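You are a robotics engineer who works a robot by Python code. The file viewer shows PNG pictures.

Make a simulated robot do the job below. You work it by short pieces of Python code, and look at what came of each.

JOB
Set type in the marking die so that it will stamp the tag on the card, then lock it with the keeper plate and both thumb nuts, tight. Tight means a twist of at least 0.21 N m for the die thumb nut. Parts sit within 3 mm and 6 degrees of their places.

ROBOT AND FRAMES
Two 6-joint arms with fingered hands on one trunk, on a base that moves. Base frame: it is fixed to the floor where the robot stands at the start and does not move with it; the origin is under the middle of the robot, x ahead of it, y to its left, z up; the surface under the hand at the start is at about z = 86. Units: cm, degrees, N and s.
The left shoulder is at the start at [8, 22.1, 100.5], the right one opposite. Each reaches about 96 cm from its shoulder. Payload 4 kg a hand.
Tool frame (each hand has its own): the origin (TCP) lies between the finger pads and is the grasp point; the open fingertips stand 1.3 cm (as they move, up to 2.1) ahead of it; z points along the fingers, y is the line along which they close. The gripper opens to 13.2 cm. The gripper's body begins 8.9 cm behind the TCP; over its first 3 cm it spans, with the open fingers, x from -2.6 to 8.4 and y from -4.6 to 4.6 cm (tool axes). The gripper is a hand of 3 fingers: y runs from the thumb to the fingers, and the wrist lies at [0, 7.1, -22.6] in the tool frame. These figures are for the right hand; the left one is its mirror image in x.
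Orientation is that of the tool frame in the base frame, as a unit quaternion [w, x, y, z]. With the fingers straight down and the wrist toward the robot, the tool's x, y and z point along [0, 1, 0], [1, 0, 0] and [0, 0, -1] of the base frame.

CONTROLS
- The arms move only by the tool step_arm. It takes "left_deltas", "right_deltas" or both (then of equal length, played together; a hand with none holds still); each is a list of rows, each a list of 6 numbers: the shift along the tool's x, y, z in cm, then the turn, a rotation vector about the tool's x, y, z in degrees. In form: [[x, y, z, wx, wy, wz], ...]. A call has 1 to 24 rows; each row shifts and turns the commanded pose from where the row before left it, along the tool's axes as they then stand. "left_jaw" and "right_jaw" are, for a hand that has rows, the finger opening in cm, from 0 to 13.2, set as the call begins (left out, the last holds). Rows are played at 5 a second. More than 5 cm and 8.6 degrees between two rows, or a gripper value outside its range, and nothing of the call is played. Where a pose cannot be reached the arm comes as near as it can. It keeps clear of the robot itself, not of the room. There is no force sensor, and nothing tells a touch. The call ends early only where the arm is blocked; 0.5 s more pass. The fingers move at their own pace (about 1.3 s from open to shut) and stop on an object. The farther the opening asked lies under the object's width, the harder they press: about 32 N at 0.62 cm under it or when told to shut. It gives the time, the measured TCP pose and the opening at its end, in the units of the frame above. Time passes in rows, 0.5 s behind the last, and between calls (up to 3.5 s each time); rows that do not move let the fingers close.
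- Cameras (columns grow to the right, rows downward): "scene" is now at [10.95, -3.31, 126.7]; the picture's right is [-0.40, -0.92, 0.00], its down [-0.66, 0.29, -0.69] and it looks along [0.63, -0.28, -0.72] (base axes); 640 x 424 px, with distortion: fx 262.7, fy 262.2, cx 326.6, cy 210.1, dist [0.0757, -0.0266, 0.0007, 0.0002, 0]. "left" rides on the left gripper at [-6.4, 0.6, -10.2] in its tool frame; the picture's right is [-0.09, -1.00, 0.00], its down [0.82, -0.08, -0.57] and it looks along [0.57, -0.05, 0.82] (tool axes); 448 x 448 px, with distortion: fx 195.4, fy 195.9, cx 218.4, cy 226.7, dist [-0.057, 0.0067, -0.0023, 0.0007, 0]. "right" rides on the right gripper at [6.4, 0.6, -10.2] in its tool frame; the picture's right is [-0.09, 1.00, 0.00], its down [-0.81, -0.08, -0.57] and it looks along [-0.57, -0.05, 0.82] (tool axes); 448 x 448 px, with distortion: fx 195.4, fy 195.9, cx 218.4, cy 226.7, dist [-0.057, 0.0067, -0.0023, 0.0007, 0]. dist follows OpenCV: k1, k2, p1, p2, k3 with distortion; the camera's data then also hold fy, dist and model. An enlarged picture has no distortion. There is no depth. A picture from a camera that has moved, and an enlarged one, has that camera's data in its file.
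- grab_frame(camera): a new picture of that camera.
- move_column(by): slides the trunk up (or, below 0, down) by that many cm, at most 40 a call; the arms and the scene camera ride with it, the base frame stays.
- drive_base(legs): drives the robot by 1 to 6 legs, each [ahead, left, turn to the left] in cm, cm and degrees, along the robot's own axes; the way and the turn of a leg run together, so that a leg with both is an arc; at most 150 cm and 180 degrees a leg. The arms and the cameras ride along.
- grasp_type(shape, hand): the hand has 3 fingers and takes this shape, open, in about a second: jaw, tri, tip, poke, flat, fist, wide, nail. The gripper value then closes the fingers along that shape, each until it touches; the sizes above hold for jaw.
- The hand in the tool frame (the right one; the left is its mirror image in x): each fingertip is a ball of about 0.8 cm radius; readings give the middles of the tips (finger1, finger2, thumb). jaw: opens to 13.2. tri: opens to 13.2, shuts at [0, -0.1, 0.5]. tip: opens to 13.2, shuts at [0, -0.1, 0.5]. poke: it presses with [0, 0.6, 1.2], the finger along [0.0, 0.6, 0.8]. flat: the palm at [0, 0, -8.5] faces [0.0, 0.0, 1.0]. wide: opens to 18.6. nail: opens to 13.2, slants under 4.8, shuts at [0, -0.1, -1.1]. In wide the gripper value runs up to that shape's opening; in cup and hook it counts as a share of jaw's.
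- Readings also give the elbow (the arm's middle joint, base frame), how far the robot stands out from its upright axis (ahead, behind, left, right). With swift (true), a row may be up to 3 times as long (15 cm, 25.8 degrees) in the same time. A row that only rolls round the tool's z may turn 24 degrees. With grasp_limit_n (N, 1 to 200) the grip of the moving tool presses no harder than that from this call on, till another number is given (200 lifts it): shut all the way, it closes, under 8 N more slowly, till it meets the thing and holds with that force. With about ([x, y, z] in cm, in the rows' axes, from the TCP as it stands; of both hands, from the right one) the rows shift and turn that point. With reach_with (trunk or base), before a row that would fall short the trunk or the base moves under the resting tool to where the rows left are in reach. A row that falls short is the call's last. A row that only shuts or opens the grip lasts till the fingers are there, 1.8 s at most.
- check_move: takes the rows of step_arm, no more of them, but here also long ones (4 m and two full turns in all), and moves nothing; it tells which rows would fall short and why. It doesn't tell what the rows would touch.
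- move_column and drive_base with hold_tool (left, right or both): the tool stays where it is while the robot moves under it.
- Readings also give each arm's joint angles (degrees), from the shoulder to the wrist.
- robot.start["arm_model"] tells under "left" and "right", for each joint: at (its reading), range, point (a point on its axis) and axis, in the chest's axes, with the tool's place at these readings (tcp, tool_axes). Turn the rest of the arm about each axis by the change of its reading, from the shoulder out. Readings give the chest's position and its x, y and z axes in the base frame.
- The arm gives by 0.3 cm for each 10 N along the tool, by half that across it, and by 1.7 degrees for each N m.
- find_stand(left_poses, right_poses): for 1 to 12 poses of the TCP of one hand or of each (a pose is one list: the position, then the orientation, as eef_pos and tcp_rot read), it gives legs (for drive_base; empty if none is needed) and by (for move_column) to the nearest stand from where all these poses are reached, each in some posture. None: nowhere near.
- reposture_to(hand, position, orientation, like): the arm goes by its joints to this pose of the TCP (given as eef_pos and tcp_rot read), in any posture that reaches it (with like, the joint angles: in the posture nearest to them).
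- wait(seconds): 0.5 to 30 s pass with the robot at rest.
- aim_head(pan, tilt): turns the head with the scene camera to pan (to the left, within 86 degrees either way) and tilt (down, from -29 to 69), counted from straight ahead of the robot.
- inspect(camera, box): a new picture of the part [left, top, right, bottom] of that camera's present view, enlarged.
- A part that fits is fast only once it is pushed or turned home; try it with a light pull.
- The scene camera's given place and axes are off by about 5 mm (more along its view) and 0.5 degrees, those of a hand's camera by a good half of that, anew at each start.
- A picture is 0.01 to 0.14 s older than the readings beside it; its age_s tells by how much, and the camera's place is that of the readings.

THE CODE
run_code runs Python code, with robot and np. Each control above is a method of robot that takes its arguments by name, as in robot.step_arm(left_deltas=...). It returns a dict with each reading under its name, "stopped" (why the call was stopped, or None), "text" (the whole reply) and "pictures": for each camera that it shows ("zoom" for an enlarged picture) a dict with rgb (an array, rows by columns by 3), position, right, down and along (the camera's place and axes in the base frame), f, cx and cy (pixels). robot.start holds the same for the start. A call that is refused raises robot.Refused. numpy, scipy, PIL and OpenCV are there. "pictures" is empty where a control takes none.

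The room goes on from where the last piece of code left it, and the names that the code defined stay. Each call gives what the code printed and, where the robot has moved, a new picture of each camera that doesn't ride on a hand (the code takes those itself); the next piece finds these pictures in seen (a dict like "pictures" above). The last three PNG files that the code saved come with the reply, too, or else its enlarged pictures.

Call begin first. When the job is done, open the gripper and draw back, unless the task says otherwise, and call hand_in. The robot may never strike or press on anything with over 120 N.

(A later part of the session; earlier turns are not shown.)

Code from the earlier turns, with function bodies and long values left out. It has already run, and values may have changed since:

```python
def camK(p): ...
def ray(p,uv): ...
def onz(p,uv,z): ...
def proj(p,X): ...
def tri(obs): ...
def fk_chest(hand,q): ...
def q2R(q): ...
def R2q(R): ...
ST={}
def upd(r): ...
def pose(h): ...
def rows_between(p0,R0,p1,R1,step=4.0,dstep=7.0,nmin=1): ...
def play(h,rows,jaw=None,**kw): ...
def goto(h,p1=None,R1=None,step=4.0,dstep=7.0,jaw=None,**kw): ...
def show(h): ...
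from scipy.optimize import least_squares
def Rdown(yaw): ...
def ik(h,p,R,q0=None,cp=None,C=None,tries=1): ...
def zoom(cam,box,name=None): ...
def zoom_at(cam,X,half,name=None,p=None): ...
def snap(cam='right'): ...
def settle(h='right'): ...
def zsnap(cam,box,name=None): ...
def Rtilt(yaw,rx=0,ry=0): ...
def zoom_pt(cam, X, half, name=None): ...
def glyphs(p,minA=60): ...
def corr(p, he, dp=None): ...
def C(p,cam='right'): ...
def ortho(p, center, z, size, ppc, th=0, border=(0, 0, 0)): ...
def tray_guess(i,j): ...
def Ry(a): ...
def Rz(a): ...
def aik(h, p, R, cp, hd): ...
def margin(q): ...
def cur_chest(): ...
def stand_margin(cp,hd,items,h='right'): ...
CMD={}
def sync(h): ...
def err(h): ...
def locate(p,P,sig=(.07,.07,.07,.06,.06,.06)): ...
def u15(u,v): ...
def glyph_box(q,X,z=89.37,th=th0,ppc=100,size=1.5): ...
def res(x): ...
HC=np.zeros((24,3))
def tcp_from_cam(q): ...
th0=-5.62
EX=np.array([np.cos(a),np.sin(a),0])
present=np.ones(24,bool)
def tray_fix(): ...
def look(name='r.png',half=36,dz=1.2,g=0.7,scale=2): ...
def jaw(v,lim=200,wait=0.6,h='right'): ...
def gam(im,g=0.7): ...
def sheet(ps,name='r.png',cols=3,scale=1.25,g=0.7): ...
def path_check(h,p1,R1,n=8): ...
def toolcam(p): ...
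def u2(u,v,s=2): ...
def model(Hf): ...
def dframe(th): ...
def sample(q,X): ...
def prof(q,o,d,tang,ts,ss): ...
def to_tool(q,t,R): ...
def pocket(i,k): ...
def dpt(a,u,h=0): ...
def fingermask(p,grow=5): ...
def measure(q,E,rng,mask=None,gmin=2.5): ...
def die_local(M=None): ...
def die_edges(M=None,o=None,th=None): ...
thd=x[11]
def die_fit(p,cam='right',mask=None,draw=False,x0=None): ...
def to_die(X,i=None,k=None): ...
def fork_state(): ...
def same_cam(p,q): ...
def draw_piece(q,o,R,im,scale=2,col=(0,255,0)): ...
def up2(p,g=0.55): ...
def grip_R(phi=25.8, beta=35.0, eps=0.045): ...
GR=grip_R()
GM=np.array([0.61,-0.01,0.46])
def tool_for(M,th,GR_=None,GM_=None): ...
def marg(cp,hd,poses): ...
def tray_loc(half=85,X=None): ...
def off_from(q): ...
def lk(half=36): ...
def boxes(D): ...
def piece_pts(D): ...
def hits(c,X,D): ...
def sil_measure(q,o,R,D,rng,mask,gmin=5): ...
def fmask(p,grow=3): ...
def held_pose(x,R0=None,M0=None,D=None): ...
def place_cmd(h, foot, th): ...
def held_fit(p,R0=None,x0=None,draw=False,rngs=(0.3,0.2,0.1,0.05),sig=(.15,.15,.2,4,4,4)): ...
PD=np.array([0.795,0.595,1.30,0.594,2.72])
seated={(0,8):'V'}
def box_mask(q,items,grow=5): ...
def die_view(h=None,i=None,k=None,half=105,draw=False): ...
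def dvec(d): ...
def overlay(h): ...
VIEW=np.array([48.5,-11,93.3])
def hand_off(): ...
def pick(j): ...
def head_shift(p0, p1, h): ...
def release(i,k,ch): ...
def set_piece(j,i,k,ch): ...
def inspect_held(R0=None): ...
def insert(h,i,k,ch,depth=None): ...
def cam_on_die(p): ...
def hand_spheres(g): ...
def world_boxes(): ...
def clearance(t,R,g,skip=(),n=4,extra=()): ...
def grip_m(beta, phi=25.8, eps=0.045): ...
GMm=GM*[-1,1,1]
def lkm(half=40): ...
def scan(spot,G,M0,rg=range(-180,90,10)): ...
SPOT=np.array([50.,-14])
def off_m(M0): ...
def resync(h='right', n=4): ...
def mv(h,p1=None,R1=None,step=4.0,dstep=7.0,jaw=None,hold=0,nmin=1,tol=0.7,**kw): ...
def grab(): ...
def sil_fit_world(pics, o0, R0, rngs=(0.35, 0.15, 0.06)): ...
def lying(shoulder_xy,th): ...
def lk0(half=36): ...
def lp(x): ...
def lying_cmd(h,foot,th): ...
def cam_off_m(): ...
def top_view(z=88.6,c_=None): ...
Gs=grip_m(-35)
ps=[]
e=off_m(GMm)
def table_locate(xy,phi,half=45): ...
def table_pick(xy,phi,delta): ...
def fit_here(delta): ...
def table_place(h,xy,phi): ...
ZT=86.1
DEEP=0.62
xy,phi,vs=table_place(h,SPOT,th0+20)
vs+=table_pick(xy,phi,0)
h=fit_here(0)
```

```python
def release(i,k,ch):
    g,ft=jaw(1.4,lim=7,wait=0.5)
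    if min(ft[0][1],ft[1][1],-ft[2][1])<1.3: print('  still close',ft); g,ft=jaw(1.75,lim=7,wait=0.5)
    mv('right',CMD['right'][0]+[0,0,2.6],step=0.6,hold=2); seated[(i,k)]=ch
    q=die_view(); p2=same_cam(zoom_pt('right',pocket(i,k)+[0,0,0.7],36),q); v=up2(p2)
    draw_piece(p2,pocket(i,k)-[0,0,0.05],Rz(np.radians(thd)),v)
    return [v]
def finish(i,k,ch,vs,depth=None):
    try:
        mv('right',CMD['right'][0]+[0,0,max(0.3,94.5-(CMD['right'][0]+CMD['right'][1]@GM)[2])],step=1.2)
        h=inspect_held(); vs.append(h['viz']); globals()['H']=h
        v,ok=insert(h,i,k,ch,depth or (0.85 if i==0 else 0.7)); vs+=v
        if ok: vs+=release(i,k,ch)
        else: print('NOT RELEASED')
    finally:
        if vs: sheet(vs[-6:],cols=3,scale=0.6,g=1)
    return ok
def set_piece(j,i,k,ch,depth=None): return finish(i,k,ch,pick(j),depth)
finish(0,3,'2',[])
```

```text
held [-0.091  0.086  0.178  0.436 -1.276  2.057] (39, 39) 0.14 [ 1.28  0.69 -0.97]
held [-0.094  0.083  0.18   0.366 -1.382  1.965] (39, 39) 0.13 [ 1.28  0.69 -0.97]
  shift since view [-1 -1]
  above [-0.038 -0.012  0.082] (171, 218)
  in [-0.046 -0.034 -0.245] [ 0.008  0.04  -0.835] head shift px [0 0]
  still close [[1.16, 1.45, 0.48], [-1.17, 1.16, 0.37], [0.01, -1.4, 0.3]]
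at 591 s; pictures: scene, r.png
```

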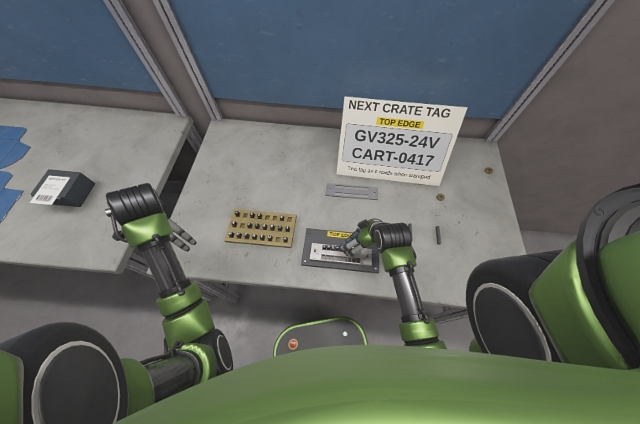

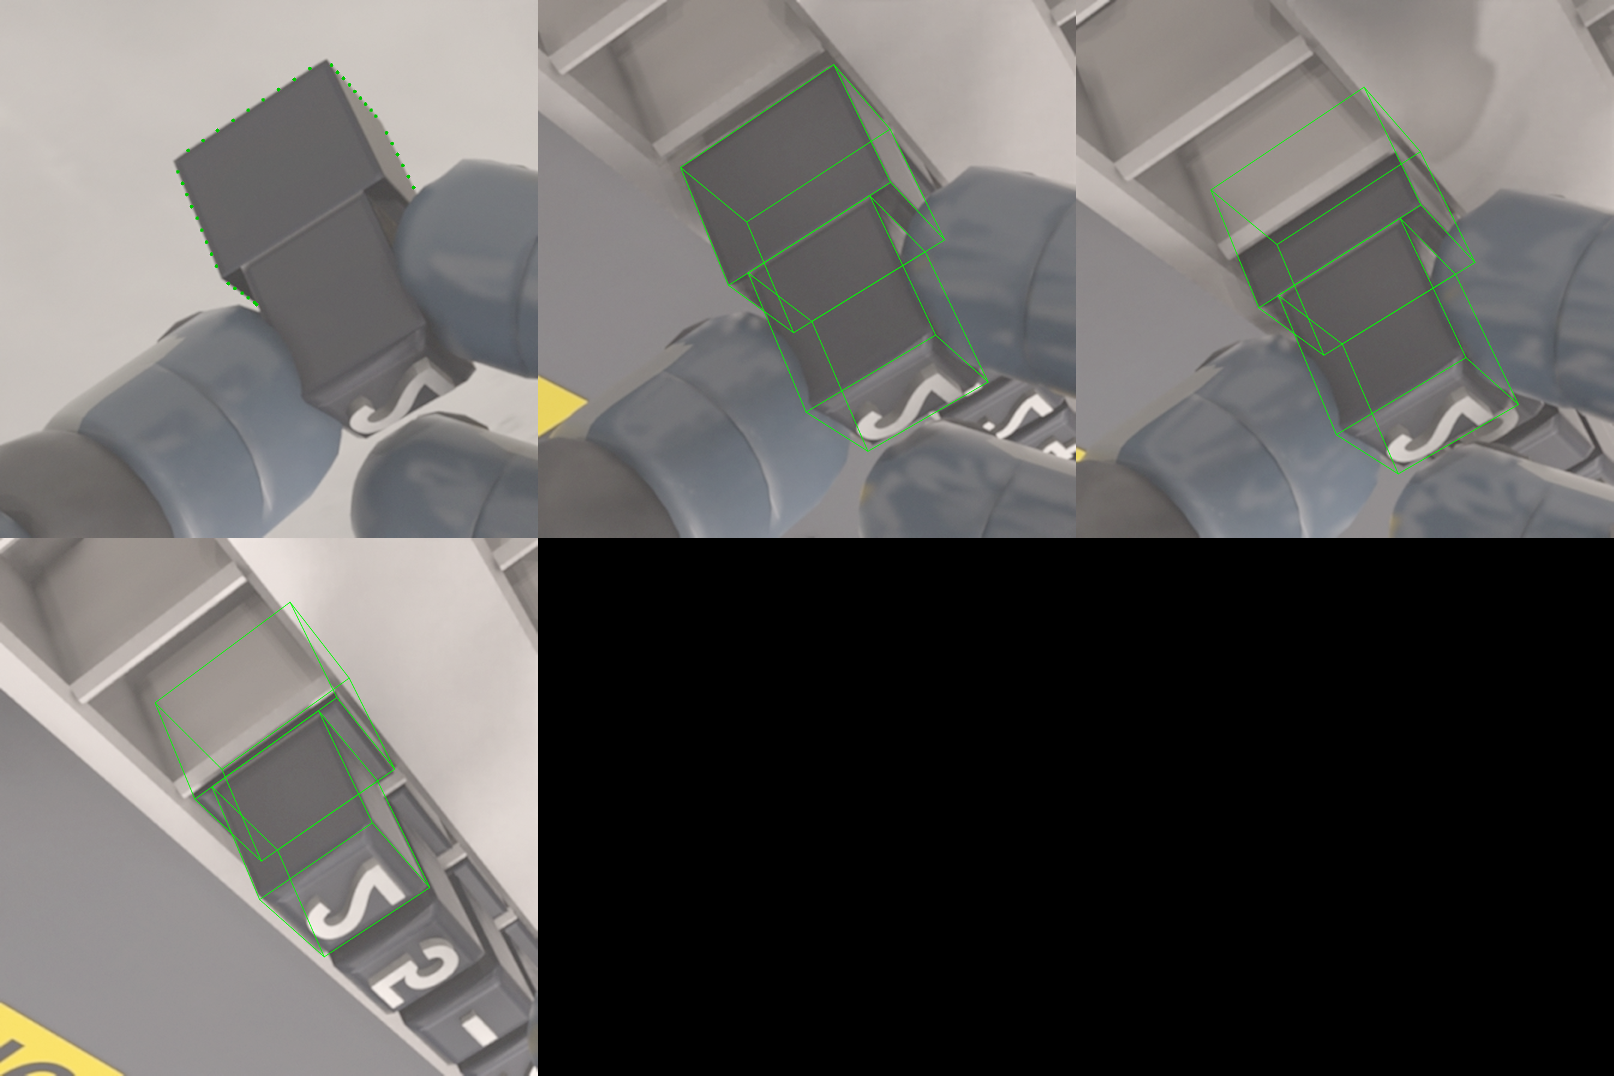

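```python
ZP=88.74
def release(i,k,ch):
    g,ft=jaw(1.45,lim=7,wait=0.5)
    if ft[0][1]-ft[2][1]<2.72: print('  still close',ft); g,ft=jaw(1.8,lim=7,wait=0.5)
    mv('right',CMD['right'][0]+[0,0,2.6],step=0.6,hold=2); seated[(i,k)]=ch
    q=die_view(); p2=same_cam(zoom_pt('right',pocket(i,k)+[0,0,0.7],36),q); v=up2(p2)
    draw_piece(p2,pocket(i,k)-[0,0,0.05],Rz(np.radians(thd)),v)
    return [v]
set_piece(6,0,2,'3')
```

```text
pick 6 glyphs 3 off [-0.007 -0.053 -0.347] [[1.2, 1.23, 0.53], [-1.16, 0.67, 0.35], [-0.01, -1.03, 0.35]]
held [-0.075  0.098  0.061  0.202 -3.224  1.452] (40, 40) 0.19 [ 1.23  0.67 -1.03]
held [-0.049  0.118  0.025  0.139 -3.819  1.283] (40, 40) 0.17 [ 1.06  0.67 -1.08]
held [-0.028  0.131 -0.007 -0.05  -2.564  2.304] (40, 40) 0.14 [ 1.06  0.67 -1.12]
  shift since view [1 0]
  above [-0.089 -0.006  0.154] (182, 221)
  in [-0.014  0.019 -0.367] [ 0.092  0.016 -0.879] head shift px [ 1 -2]
at 621 s; pictures: scene, r.png
```

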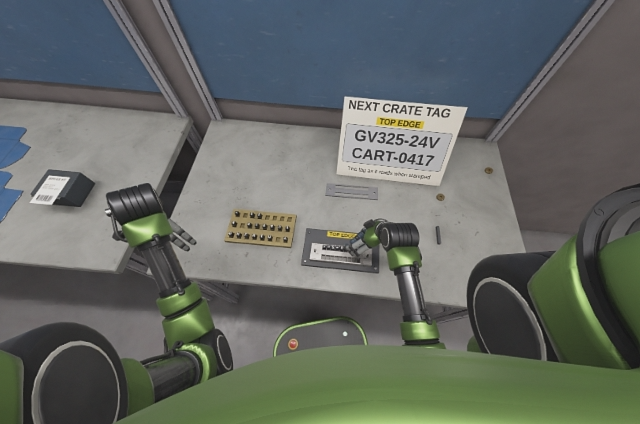

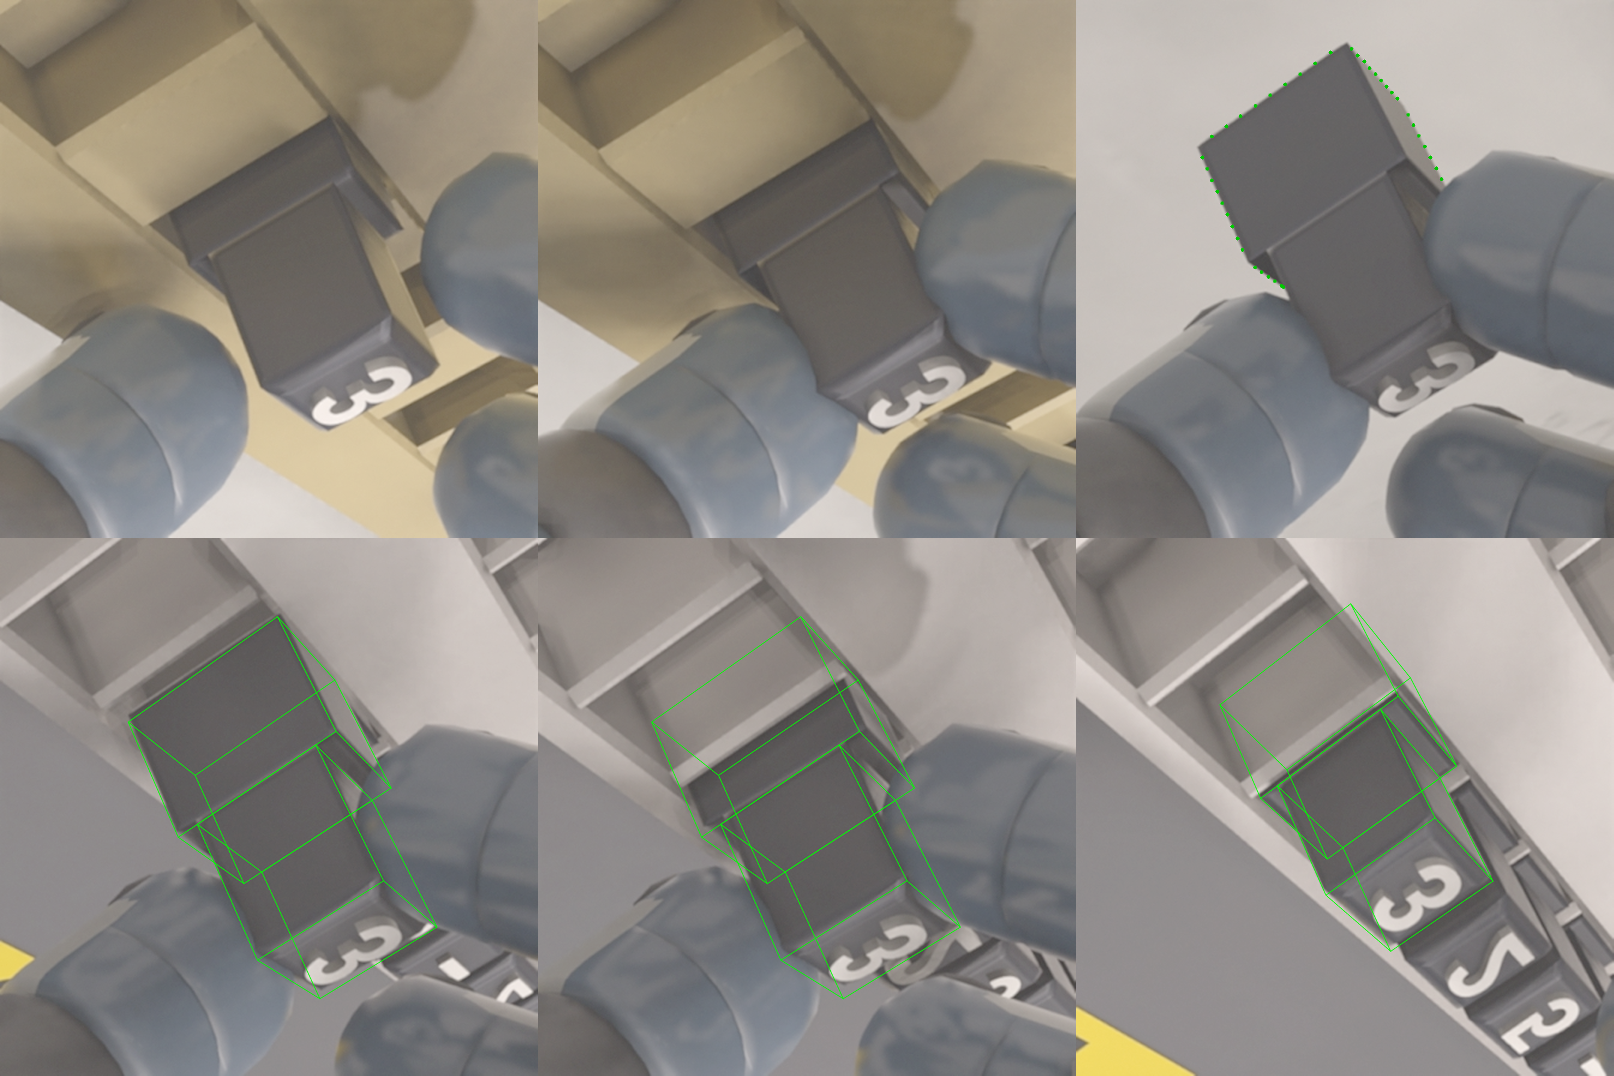

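```python
ZP=88.68; DEEP=0.64
for j in (23,16,11,3,8,2,0,20,19,13,14):
    print(j,clearance(*tool_for(np.r_[HC[j,:2],ZP]-EX*0.06,th0),1.55,skip=('tray%d'%j,'tray'),n=3))
def flip_start(j):
    vs=pick(j)
    mv('right',*tool_for(np.r_[SPOT,94],th0),step=3); mv('right',*tool_for(np.r_[SPOT,91.6],th0),step=1.2,hold=2)
    h=fit_here(180); vs.append(h['viz']); globals()['H']=h
    try:
        mv('right',*place_cmd(h,np.r_[SPOT,ZT+2.5],th0+145),dstep=6)
        xy,phi,v=table_place(h,SPOT,th0+110); vs+=v
    finally: sheet(vs,cols=4,scale=0.5,g=1)
    return xy,phi
def flip_rest(xy,phi):
    vs=[]
    try:
        mv('right',CMD['right'][0]+[0,0,1]); mv('right',*tool_for(np.r_[SPOT,93],th0-25))
        vs+=table_pick(xy,phi,90)[2:]; h=fit_here(90); vs.append(h['viz'])
        mv('right',*place_cmd(h,np.r_[SPOT,ZT+2.5],th0+65),dstep=6)
        xy,phi,v=table_place(h,SPOT,th0+20); vs+=v
        mv('right',CMD['right'][0]+[0,0,1]); mv('right',*tool_for(np.r_[SPOT,93],th0-25))
        vs+=table_pick(xy,phi,0)[2:]
    finally: sheet(vs,'f.png',cols=4,scale=0.5,g=1)
xy,phi=flip_start(23)
```

```text
23 [('thumb0', 'tray15', 0.3), ('thumb1', 'tray15', 0.3), ('thumb0', 'table', 1.54)]
16 [('thumb0', 'tray8', 0.3), ('thumb1', 'tray8', 0.3), ('thumb1', 'tray10', 0.81)]
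11 [('f20', 'tray10', -0.24), ('f10', 'tray19', 0.07), ('f11', 'tray19', 0.07)]
3 [('f20', 'tray2', -0.24), ('f10', 'tray11', 0.07), ('f11', 'tray11', 0.07)]
8 [('f10', 'tray16', 0.07), ('f11', 'tray16', 0.07), ('thumb0', 'tray0', 0.3)]
2 [('f10', 'tray10', 0.07), ('f11', 'tray10', 0.07), ('thumb0', 'tray3', 1.32)]
0 [('f10', 'tray8', 0.07), ('f11', 'tray8', 0.07), ('thumb0', 'table', 1.54)]
20 [('thumb1', 'tray13', -0.39), ('f20', 'tray19', -0.25), ('thumb0', 'tray13', 0.19)]
19 [('thumb1', 'tray12', -0.39), ('f20', 'tray18', -0.24), ('thumb0', 'tray12', 0.17)]
13 [('f20', 'tray12', -0.24), ('f10', 'tray21', 0.07), ('f11', 'tray21', 0.07)]
14 [('f20', 'tray13', -0.25), ('thumb0', 'tray15', 1.32), ('f11', 'tray23', 1.32)]
pick 23 glyphs 3 off [-0.006 -0.143 -0.359] [[1.16, 1.23, 0.57], [-1.17, 0.73, 0.34], [-0.01, -1.08, 0.27]]
held [-0.065  0.085  0.152  0.003 -3.165  1.174] (35, 37) 0.39
shift [0 0] [-0.048 -0.018 -0.293]
[-0.028 -0.118 -0.255]
stands [ 50.025 -14.033  86.042] 102.2 (56, 1.25)
at 643 s; pictures: scene, r.png
```

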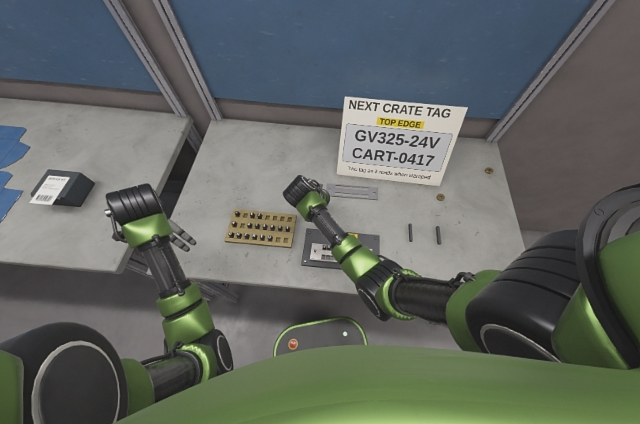

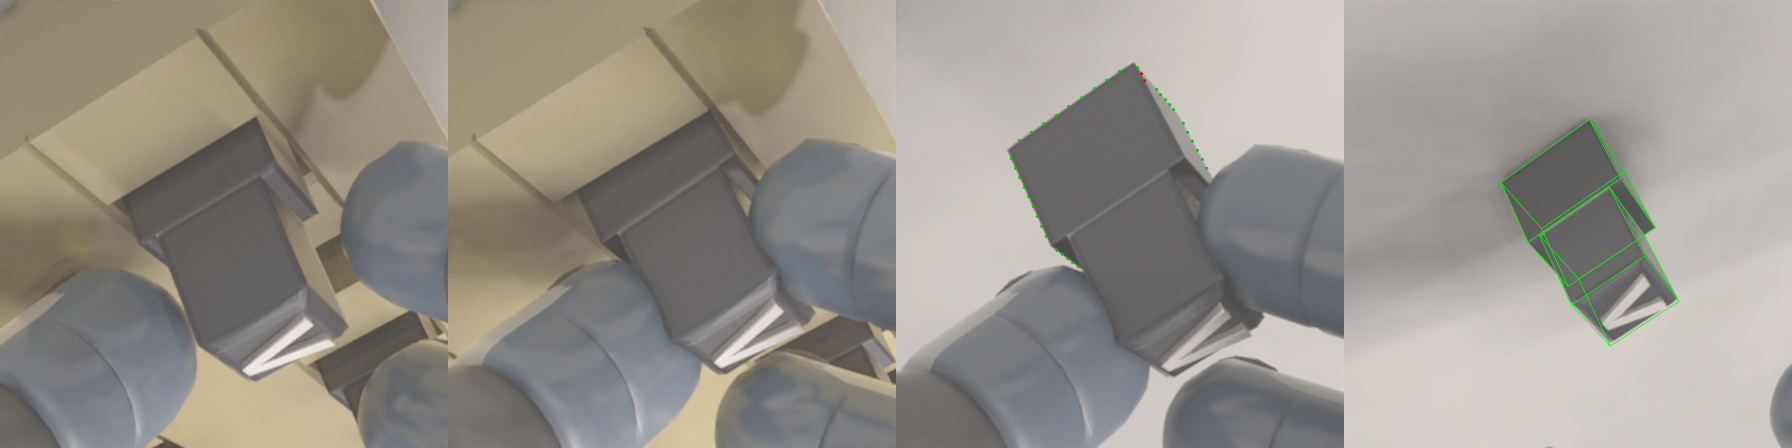

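```python
flip_rest(xy,phi)
finish(0,1,'V',[])
```

```text
locate [ 50.23  -14.043  86.058] 102.6 [ 0.173 -0.078 -0.234] (49, 0.64)
locate [ 50.137 -13.995  86.112] 102.5 [-0.003 -0.023 -0.344] (41, 0.46)
held [-0.025  0.048  0.152 -4.57  -0.275  1.402] (38, 38) 0.14
shift [-4 -1] [-0.076 -0.165 -0.302]
[ 0.014  0.014 -0.274]
stands [ 50.177 -14.074  85.915] 14.5 (45, 1.03)
locate [ 50.134 -13.962  86.006] 14.0 [ 0.092 -0.097 -0.418] (55, 0.84)
locate [ 50.126 -13.896  86.066] 14.0 [-0.015  0.092 -0.363] (54, 0.93)
held [-0.067  0.09   0.203 -0.54  -0.014  3.292] (38, 39) 0.23 [ 1.16  0.56 -1.08]
held [-0.064  0.104  0.188 -0.56   0.342  4.11 ] (37, 37) 0.12 [ 1.23  0.53 -0.98]
  shift since view [ 0 -2]
  above [-0.07   0.03   0.165] (163, 186)
  in [ 0.042  0.008 -0.449] [ 0.012  0.004 -0.815] head shift px [2 0]
at 691 s; pictures: scene, f.png, r.png
```

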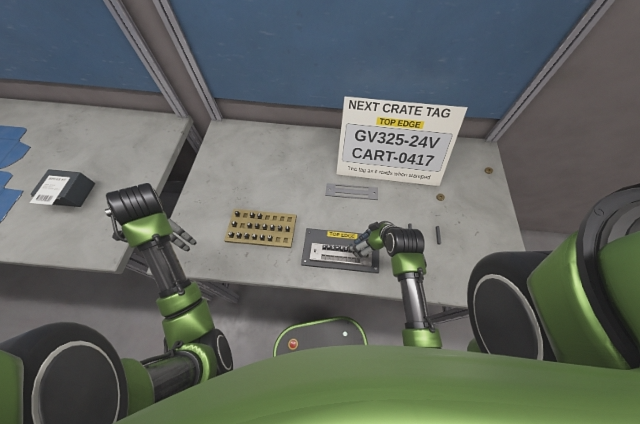

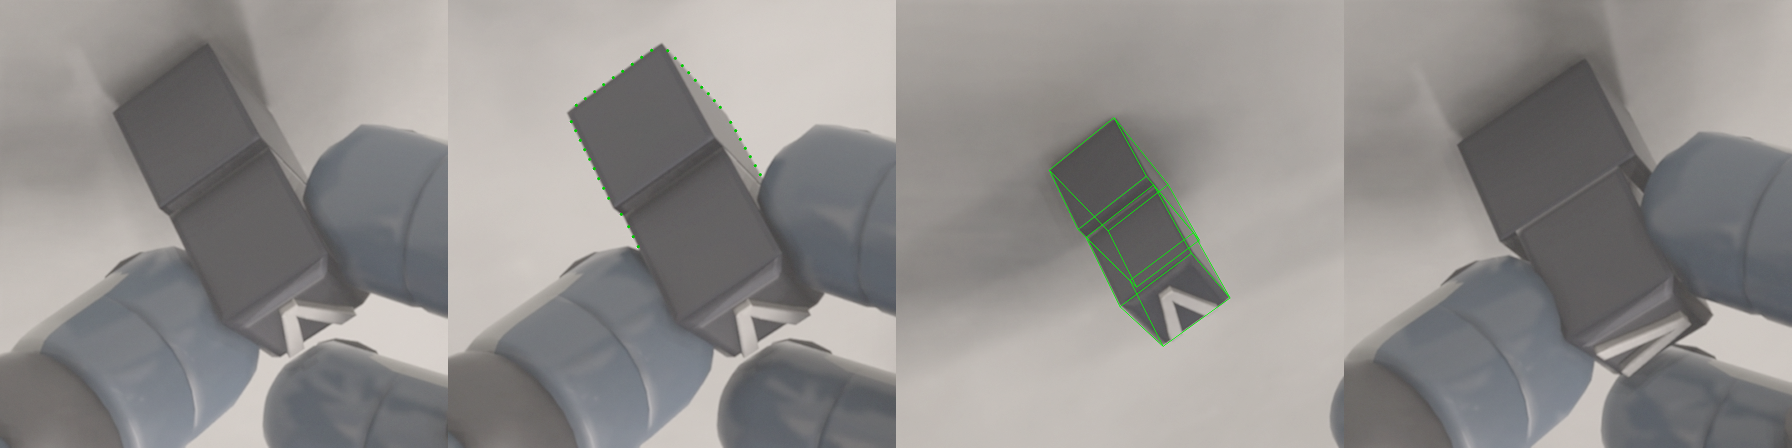

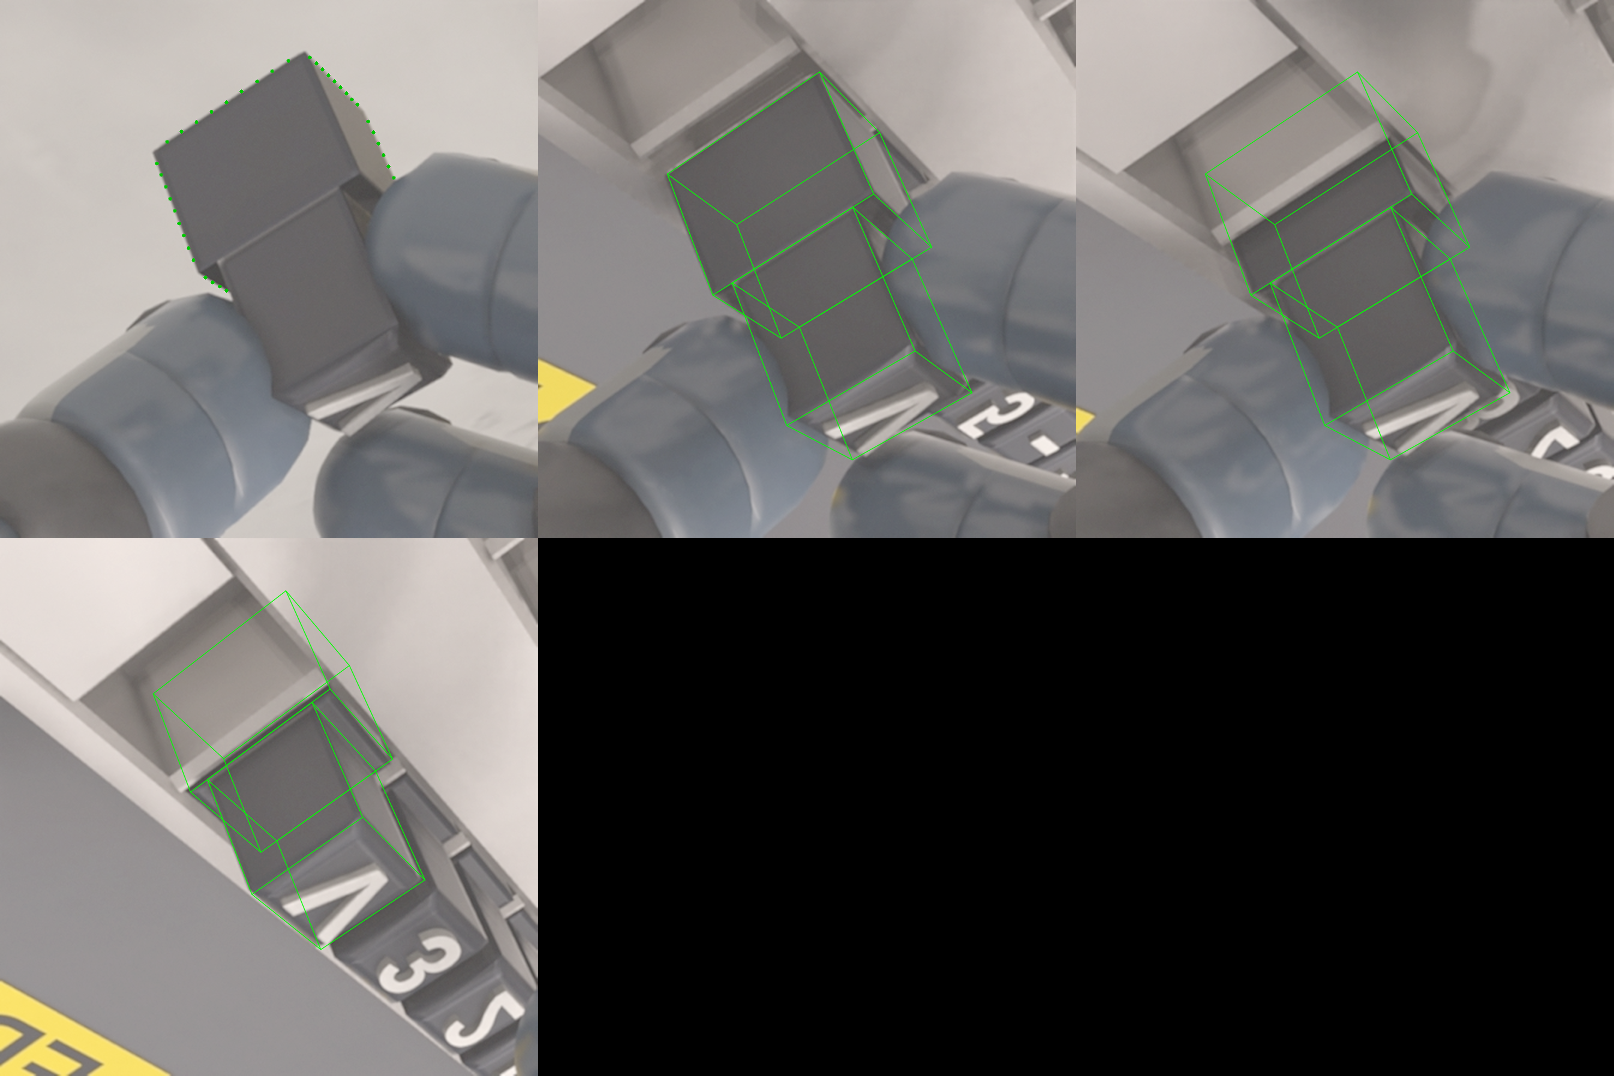

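```python
def pick(j,zp=88.68,beta=35,da=0.06,g=1.55):
    G=grip_R(beta=beta); G[:,1]=np.cross(G[:,2],G[:,0])
    Mt=np.r_[HC[j,:2],zp]+EX*da
    t,R=CMD['right']; M=t+R@GM
    if M[2]<95: mv('right',t+[0,0,95-M[2]])
    mv('right',*tool_for(np.r_[Mt[:2],95],th0,G),jaw=g,grasp_limit_n=200)
    mv('right',*tool_for(Mt+[0,0,1.9],th0,G),step=1.2,hold=3)
    q,nn=tray_loc(); e,er=off_from(q); e=(2*e+hand_off())/3
    if np.abs(e).max()>0.6: raise RuntimeError('large offset %s'%e)
    CMD['right']=(CMD['right'][0]+e,CMD['right'][1])
    mv('right',*tool_for(Mt,th0,G),step=0.5,hold=2); pa=lk()
    grab(); pb=lk()
    mv('right',CMD['right'][0]+[0,0,1.2],step=0.4); mv('right',CMD['right'][0]+[0,0,4.5],step=1.2)
    present[j]=False; print('pick',j,'glyphs',nn,'off',e,ST['right_fingertips'])
    return [up2(pa),up2(pb)]
finish(0,0,'G',pick(16))
```

```text
pick 16 glyphs 2 off [-0.159  0.026 -0.287] [[1.17, 1.2, 0.44], [-1.15, 0.58, 0.27], [-0.01, -1.05, 0.3]]
held [ 0.031  0.016  0.303  1.589 -0.237  1.219] (35, 35) 0.14 [ 1.05  0.89 -1.18]
held [ 0.13  -0.278  0.091 18.988 -0.17   3.656] (22, 29) 0.96 [ 1.12  0.72 -1.06]
held [0.027 0.039 0.26  1.119 0.377 0.446] (36, 36) 0.12 [ 1.12  0.96 -1.15]
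held [0.023 0.041 0.256 1.04  1.652 0.714] (36, 36) 0.12 [ 1.22  0.96 -1.15]
held [0.024 0.042 0.253 1.06  1.635 0.769] (36, 36) 0.09 [ 1.22  0.96 -1.15]
  shift since view [-1 -1]
  above [ 0.001 -0.022  0.156] (142, 155)
  in [ 0.018  0.009 -0.363] [ 0.005 -0.011 -0.736] head shift px [0 0]
at 728 s; pictures: scene, r.png
```

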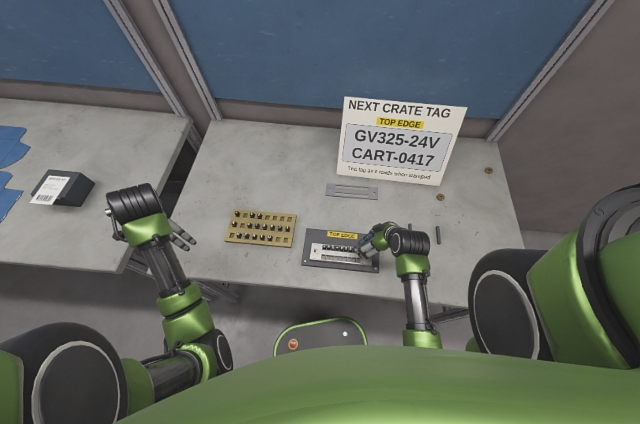

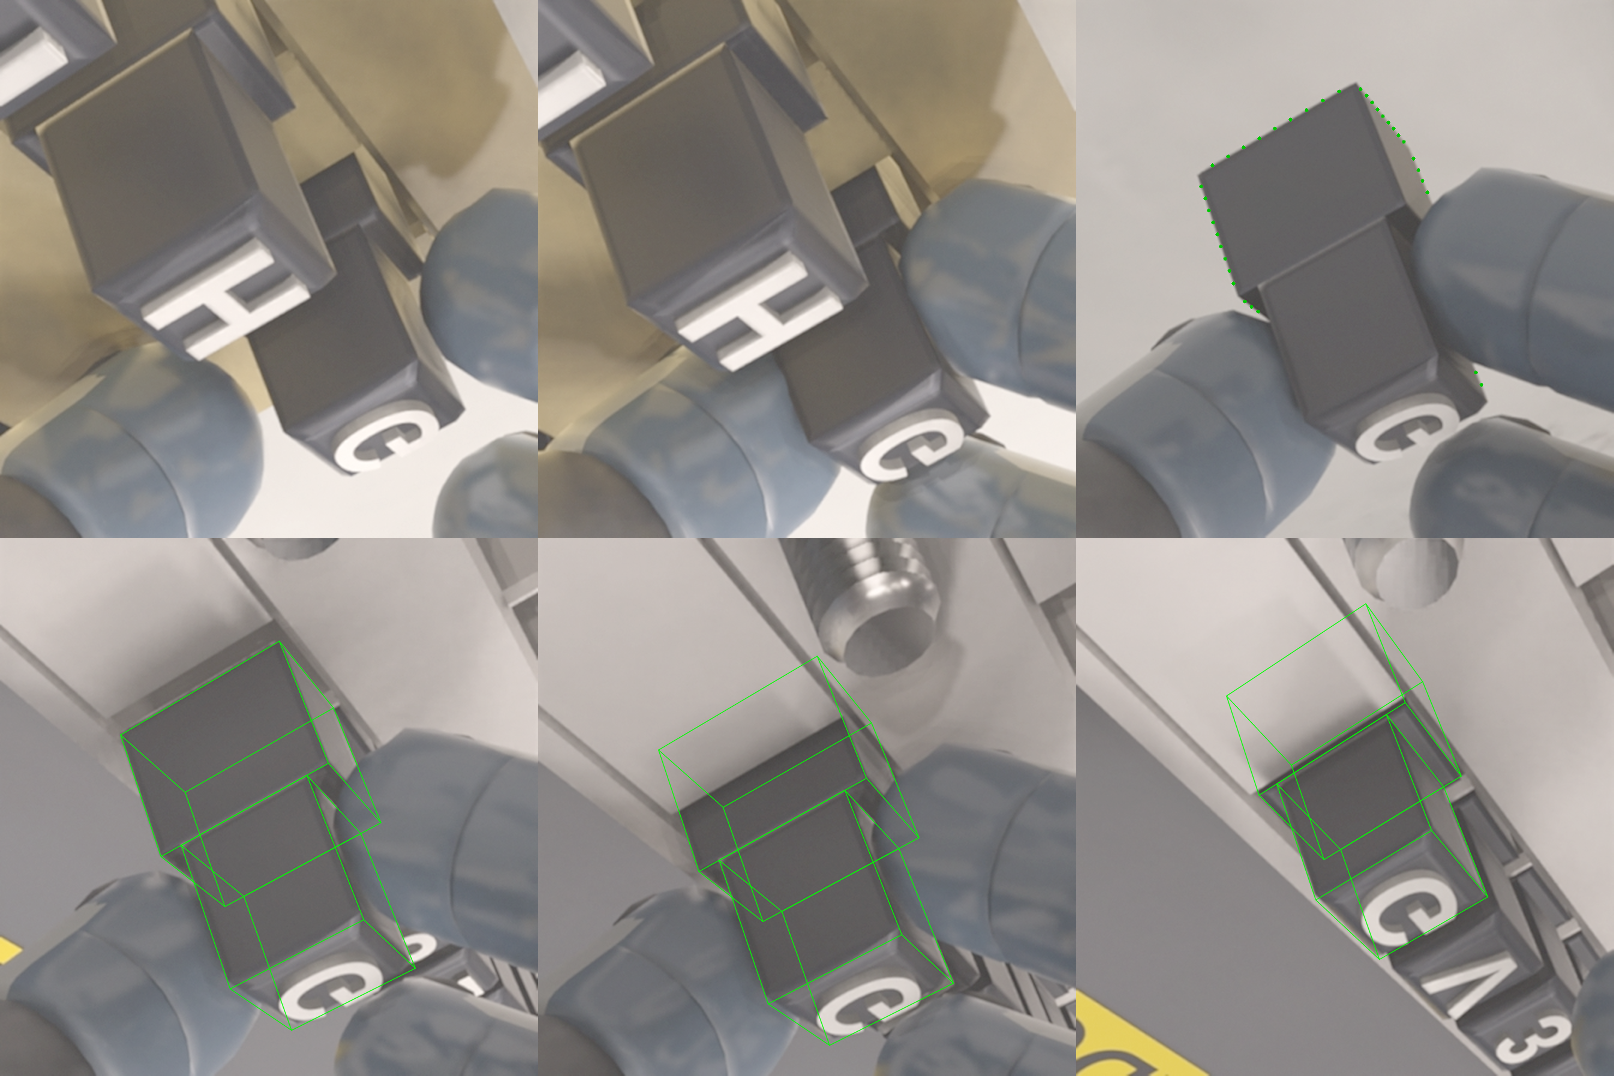

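```python
def Gb(beta): G=grip_R(beta=beta); G[:,1]=np.cross(G[:,2],G[:,0]); return G
for b in (35,40): print(b,clearance(*tool_for(np.r_[HC[11,:2],88.8]+EX*0.06,th0,Gb(b)),1.55,skip=('tray11','tray'),n=4))
for dep in (0.6,0.75):
    for b in (35,40): print(dep,b,clearance(*tool_for(pocket(1,6)+[0,0,2.72-dep-0.55],thd,Gb(b)),1.45,n=3))
GCUR=GR
def inspect_held(R0=None):
    R0=GCUR
    mv('right',*tool_for(VIEW+[0,0,1.2],th0,R0),step=3,hold=3)
    prev=None
    for it in range(6):
        p=lk(); h=held_fit(p,R0=R0,draw=True)
        if h['rms']>0.45 and prev is not None: h=held_fit(p,R0=R0,x0=prev['x'],rngs=(0.12,0.08,0.05),draw=True)
        h['pic']=p; print('held',h['x'],h['n'],round(h['rms'],2),np.array(ST['right_fingertips'])[:,1])
        if prev is not None and np.abs(h['o']-prev['o']).max()<0.05 and h['rms']<0.45: break
        prev=h; mv('right',CMD['right'][0]+[0,0,0.7]); mv('right',CMD['right'][0]-[0,0,0.7],hold=2)
    h['ok']=h['n'][0]>=28 and h['rms']<0.6 and np.abs(h['x'][:3]).max()<0.45 and np.abs(h['x'][3:]).max()<9
    return h
GCUR=Gb(39)
finish(1,8,'7',pick(11,zp=88.8,beta=39),depth=0.62)
```

```text
35 [('f20', 'tray10', -0.14), ('thumb0', 'tray3', 0.2), ('f10', 'tray19', 0.24), ('f11', 'tray19', 0.24)]
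40 [('f20', 'tray10', 0.05), ('f10', 'tray19', 0.22), ('f11', 'tray19', 0.22), ('thumb0', 'tray3', 0.23)]
0.6 35 [('thumb0', 'set(0, 5)', -0.13), ('thumb0', 'set(0, 6)', -0.1), ('thumb1', 'set(0, 5)', 0.16)]
0.6 40 [('thumb0', 'set(0, 5)', -0.2), ('thumb0', 'set(0, 6)', -0.13), ('thumb1', 'set(0, 5)', 0.03)]
0.75 35 [('thumb0', 'set(0, 5)', -0.25), ('thumb0', 'set(0, 6)', -0.18), ('thumb1', 'set(0, 5)', 0.01)]
0.75 40 [('thumb0', 'set(0, 5)', -0.31), ('thumb0', 'set(0, 6)', -0.21), ('thumb1', 'set(0, 5)', -0.12)]
pick 11 glyphs 7 off [ 0.097  0.051 -0.159] [[1.2, 1.25, 0.47], [-1.32, 0.72, 0.31], [0.02, -0.96, 0.22]]
held [-0.07   0.035  0.19   0.656 -3.936  1.127] (37, 37) 0.11 [ 1.25  0.72 -0.96]
held [-0.071  0.034  0.19   0.68  -3.958  1.124] (38, 38) 0.12 [ 1.25  0.72 -0.96]
  shift since view [ 0 -1]
  above [-0.017  0.022  0.154] (70, 79)
  in [ 0.053 -0.021 -0.283] [ 0.012  0.076 -0.663] head shift px [0 0]
at 754 s; pictures: scene, r.png
```

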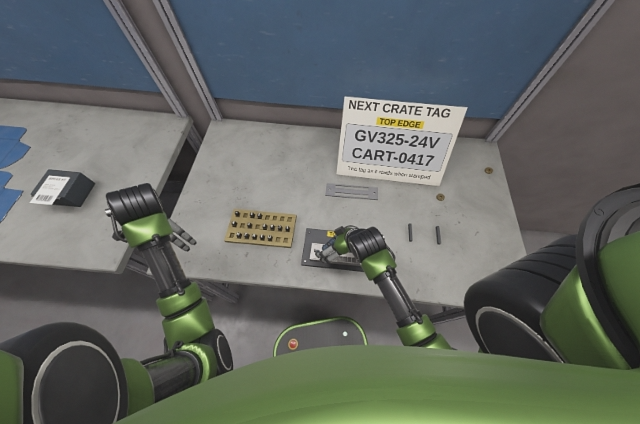

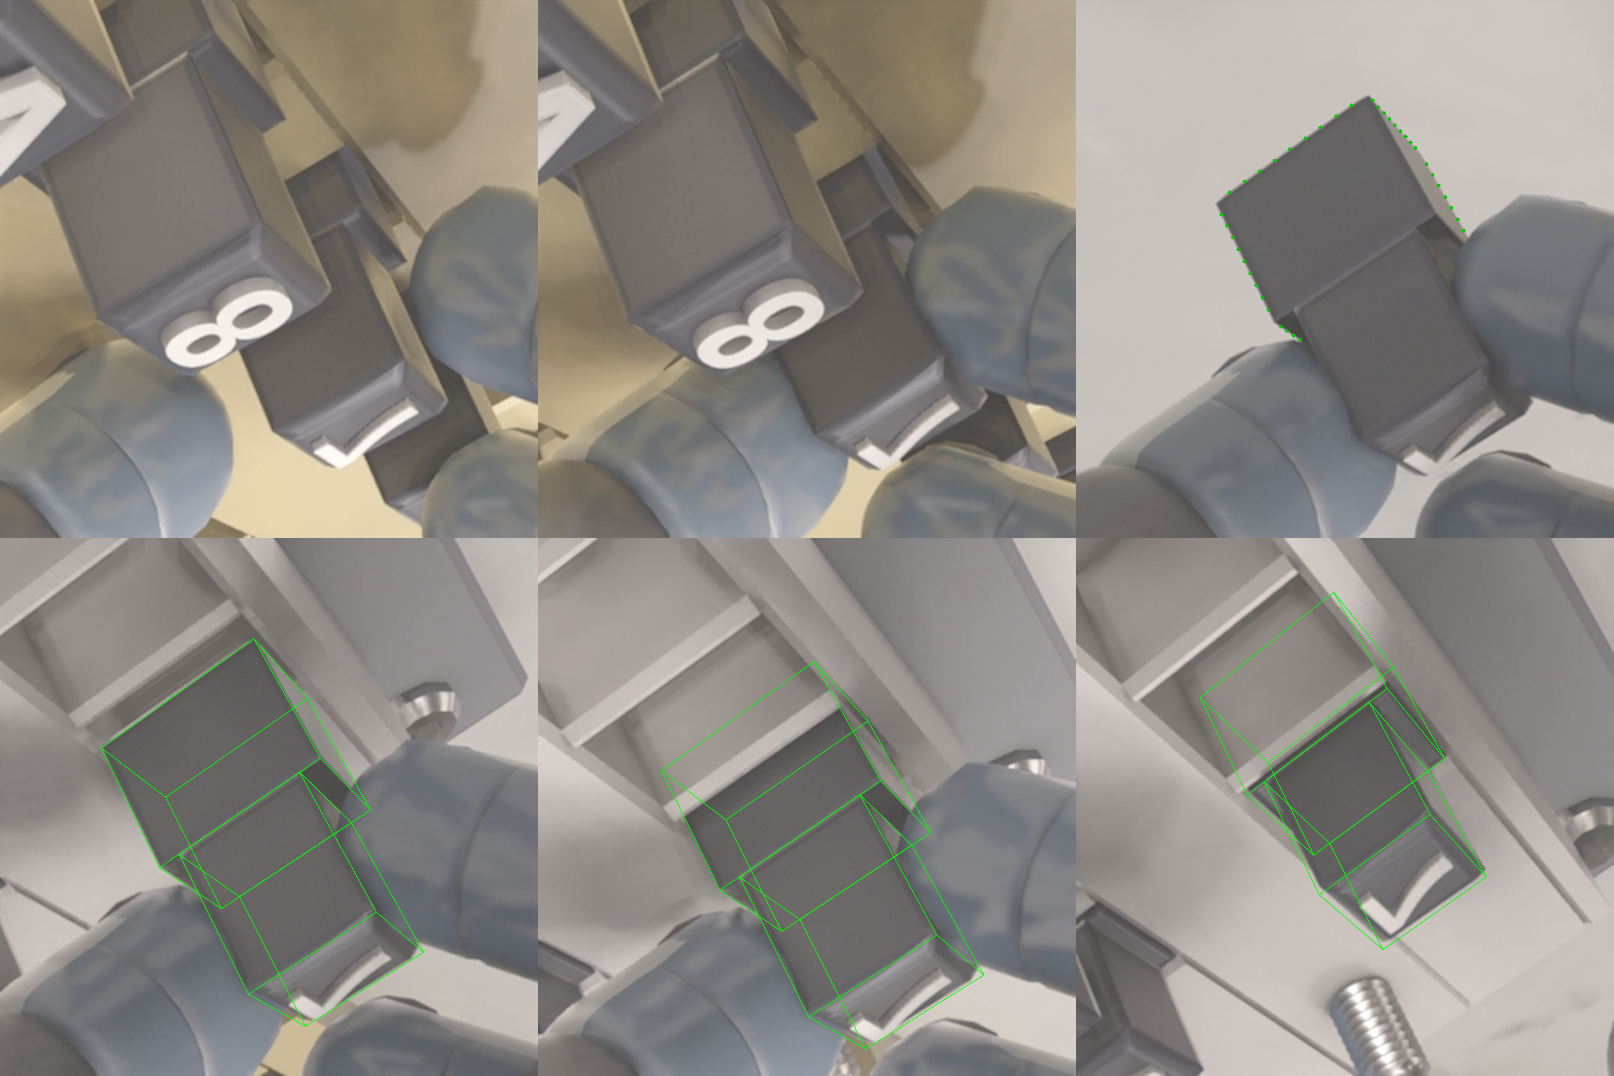

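```python
def fit_here(delta):
    R0=GCUR@Rz(np.radians(delta%180))
    for it in range(3):
        p=lk(); h=held_fit(p,R0=R0,draw=True); h['pic']=p
        print('held',h['x'],h['n'],round(h['rms'],2))
        h['ok']=h['n'][0]>=26 and h['rms']<0.6 and np.abs(h['x'][:3]).max()<0.5 and np.abs(h['x'][3:]).max()<10
        if h['ok']: break
        mv('right',CMD['right'][0]+[0,0,0.6],hold=2)
    h['R']=h['R']@Rz(np.radians(delta-delta%180))
    return h
def flip_start(j,beta=35,**kw):
    global GCUR; GCUR=Gb(beta)
    vs=pick(j,beta=beta,**kw)
    mv('right',*tool_for(np.r_[SPOT,94],th0,GCUR),step=3); mv('right',*tool_for(np.r_[SPOT,91.6],th0,GCUR),step=1.2,hold=2)
    h=fit_here(180); vs.append(h['viz']); globals()['H']=h
    try:
        mv('right',*place_cmd(h,np.r_[SPOT,ZT+2.5],th0+145),dstep=6)
        xy,phi,v=table_place(h,SPOT,th0+110); vs+=v
    finally: sheet(vs,'e.png',cols=4,scale=0.5,g=1)
    GCUR=GR
    return xy,phi
DEEP=0.56
xy,phi=flip_start(3,beta=39,zp=88.8)
flip_rest(xy,phi)
finish(1,7,'1',[],depth=0.62)
```

```text
pick 3 glyphs 4 off [ 0.174  0.047 -0.036] [[1.2, 1.21, 0.48], [-1.23, 0.68, 0.31], [0.04, -1.01, 0.32]]
held [-0.088  0.025  0.084  0.291 -1.795  1.927] (41, 42) 0.22
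shift [ 1 -1] [ 0.12   0.072 -0.001]
[-0.02  -0.158 -0.001]
stands [ 50.128 -14.112  85.872] 101.5 (53, 1.45)
locate [ 50.07  -14.062  85.985] 101.6 [ 0.054 -0.099  0.117] (50, 0.65)
locate [ 50.073 -14.047  86.098] 101.3 [-0.074 -0.082  0.191] (45, 0.42)
held [ 0.065  0.068  0.07  -1.805 -0.34   1.739] (39, 39) 0.12
shift [0 0] [-0.095 -0.111  0.126]
[ 0.045 -0.101  0.193]
stands [ 50.038 -14.09   86.071] 11.5 (46, 0.92)
locate [ 50.075 -14.029  85.962] 11.5 [ 0.101 -0.142  0.117] (55, 0.68)
locate [ 50.133 -13.969  86.137] 11.5 [ 0.09  -0.109  0.395] (52, 0.66)
held [-0.108  0.078  0.086  0.255 -1.933  1.973] (40, 41) 0.26 [ 1.23  0.65 -1.01]
held [-0.11   0.065  0.094  0.459 -1.905  2.001] (41, 41) 0.24 [ 1.23  0.65 -1.01]
  shift since view [ 1 -1]
  above [-0.027  0.136  0.156] (86, 103)
  above [-0.013 -0.028  0.098] (93, 104)
  in [ 0.014 -0.084 -0.327] [-0.054 -0.008 -0.55 ] head shift px [1 0]
at 825 s; pictures: scene, e.png, f.png, r.png
```

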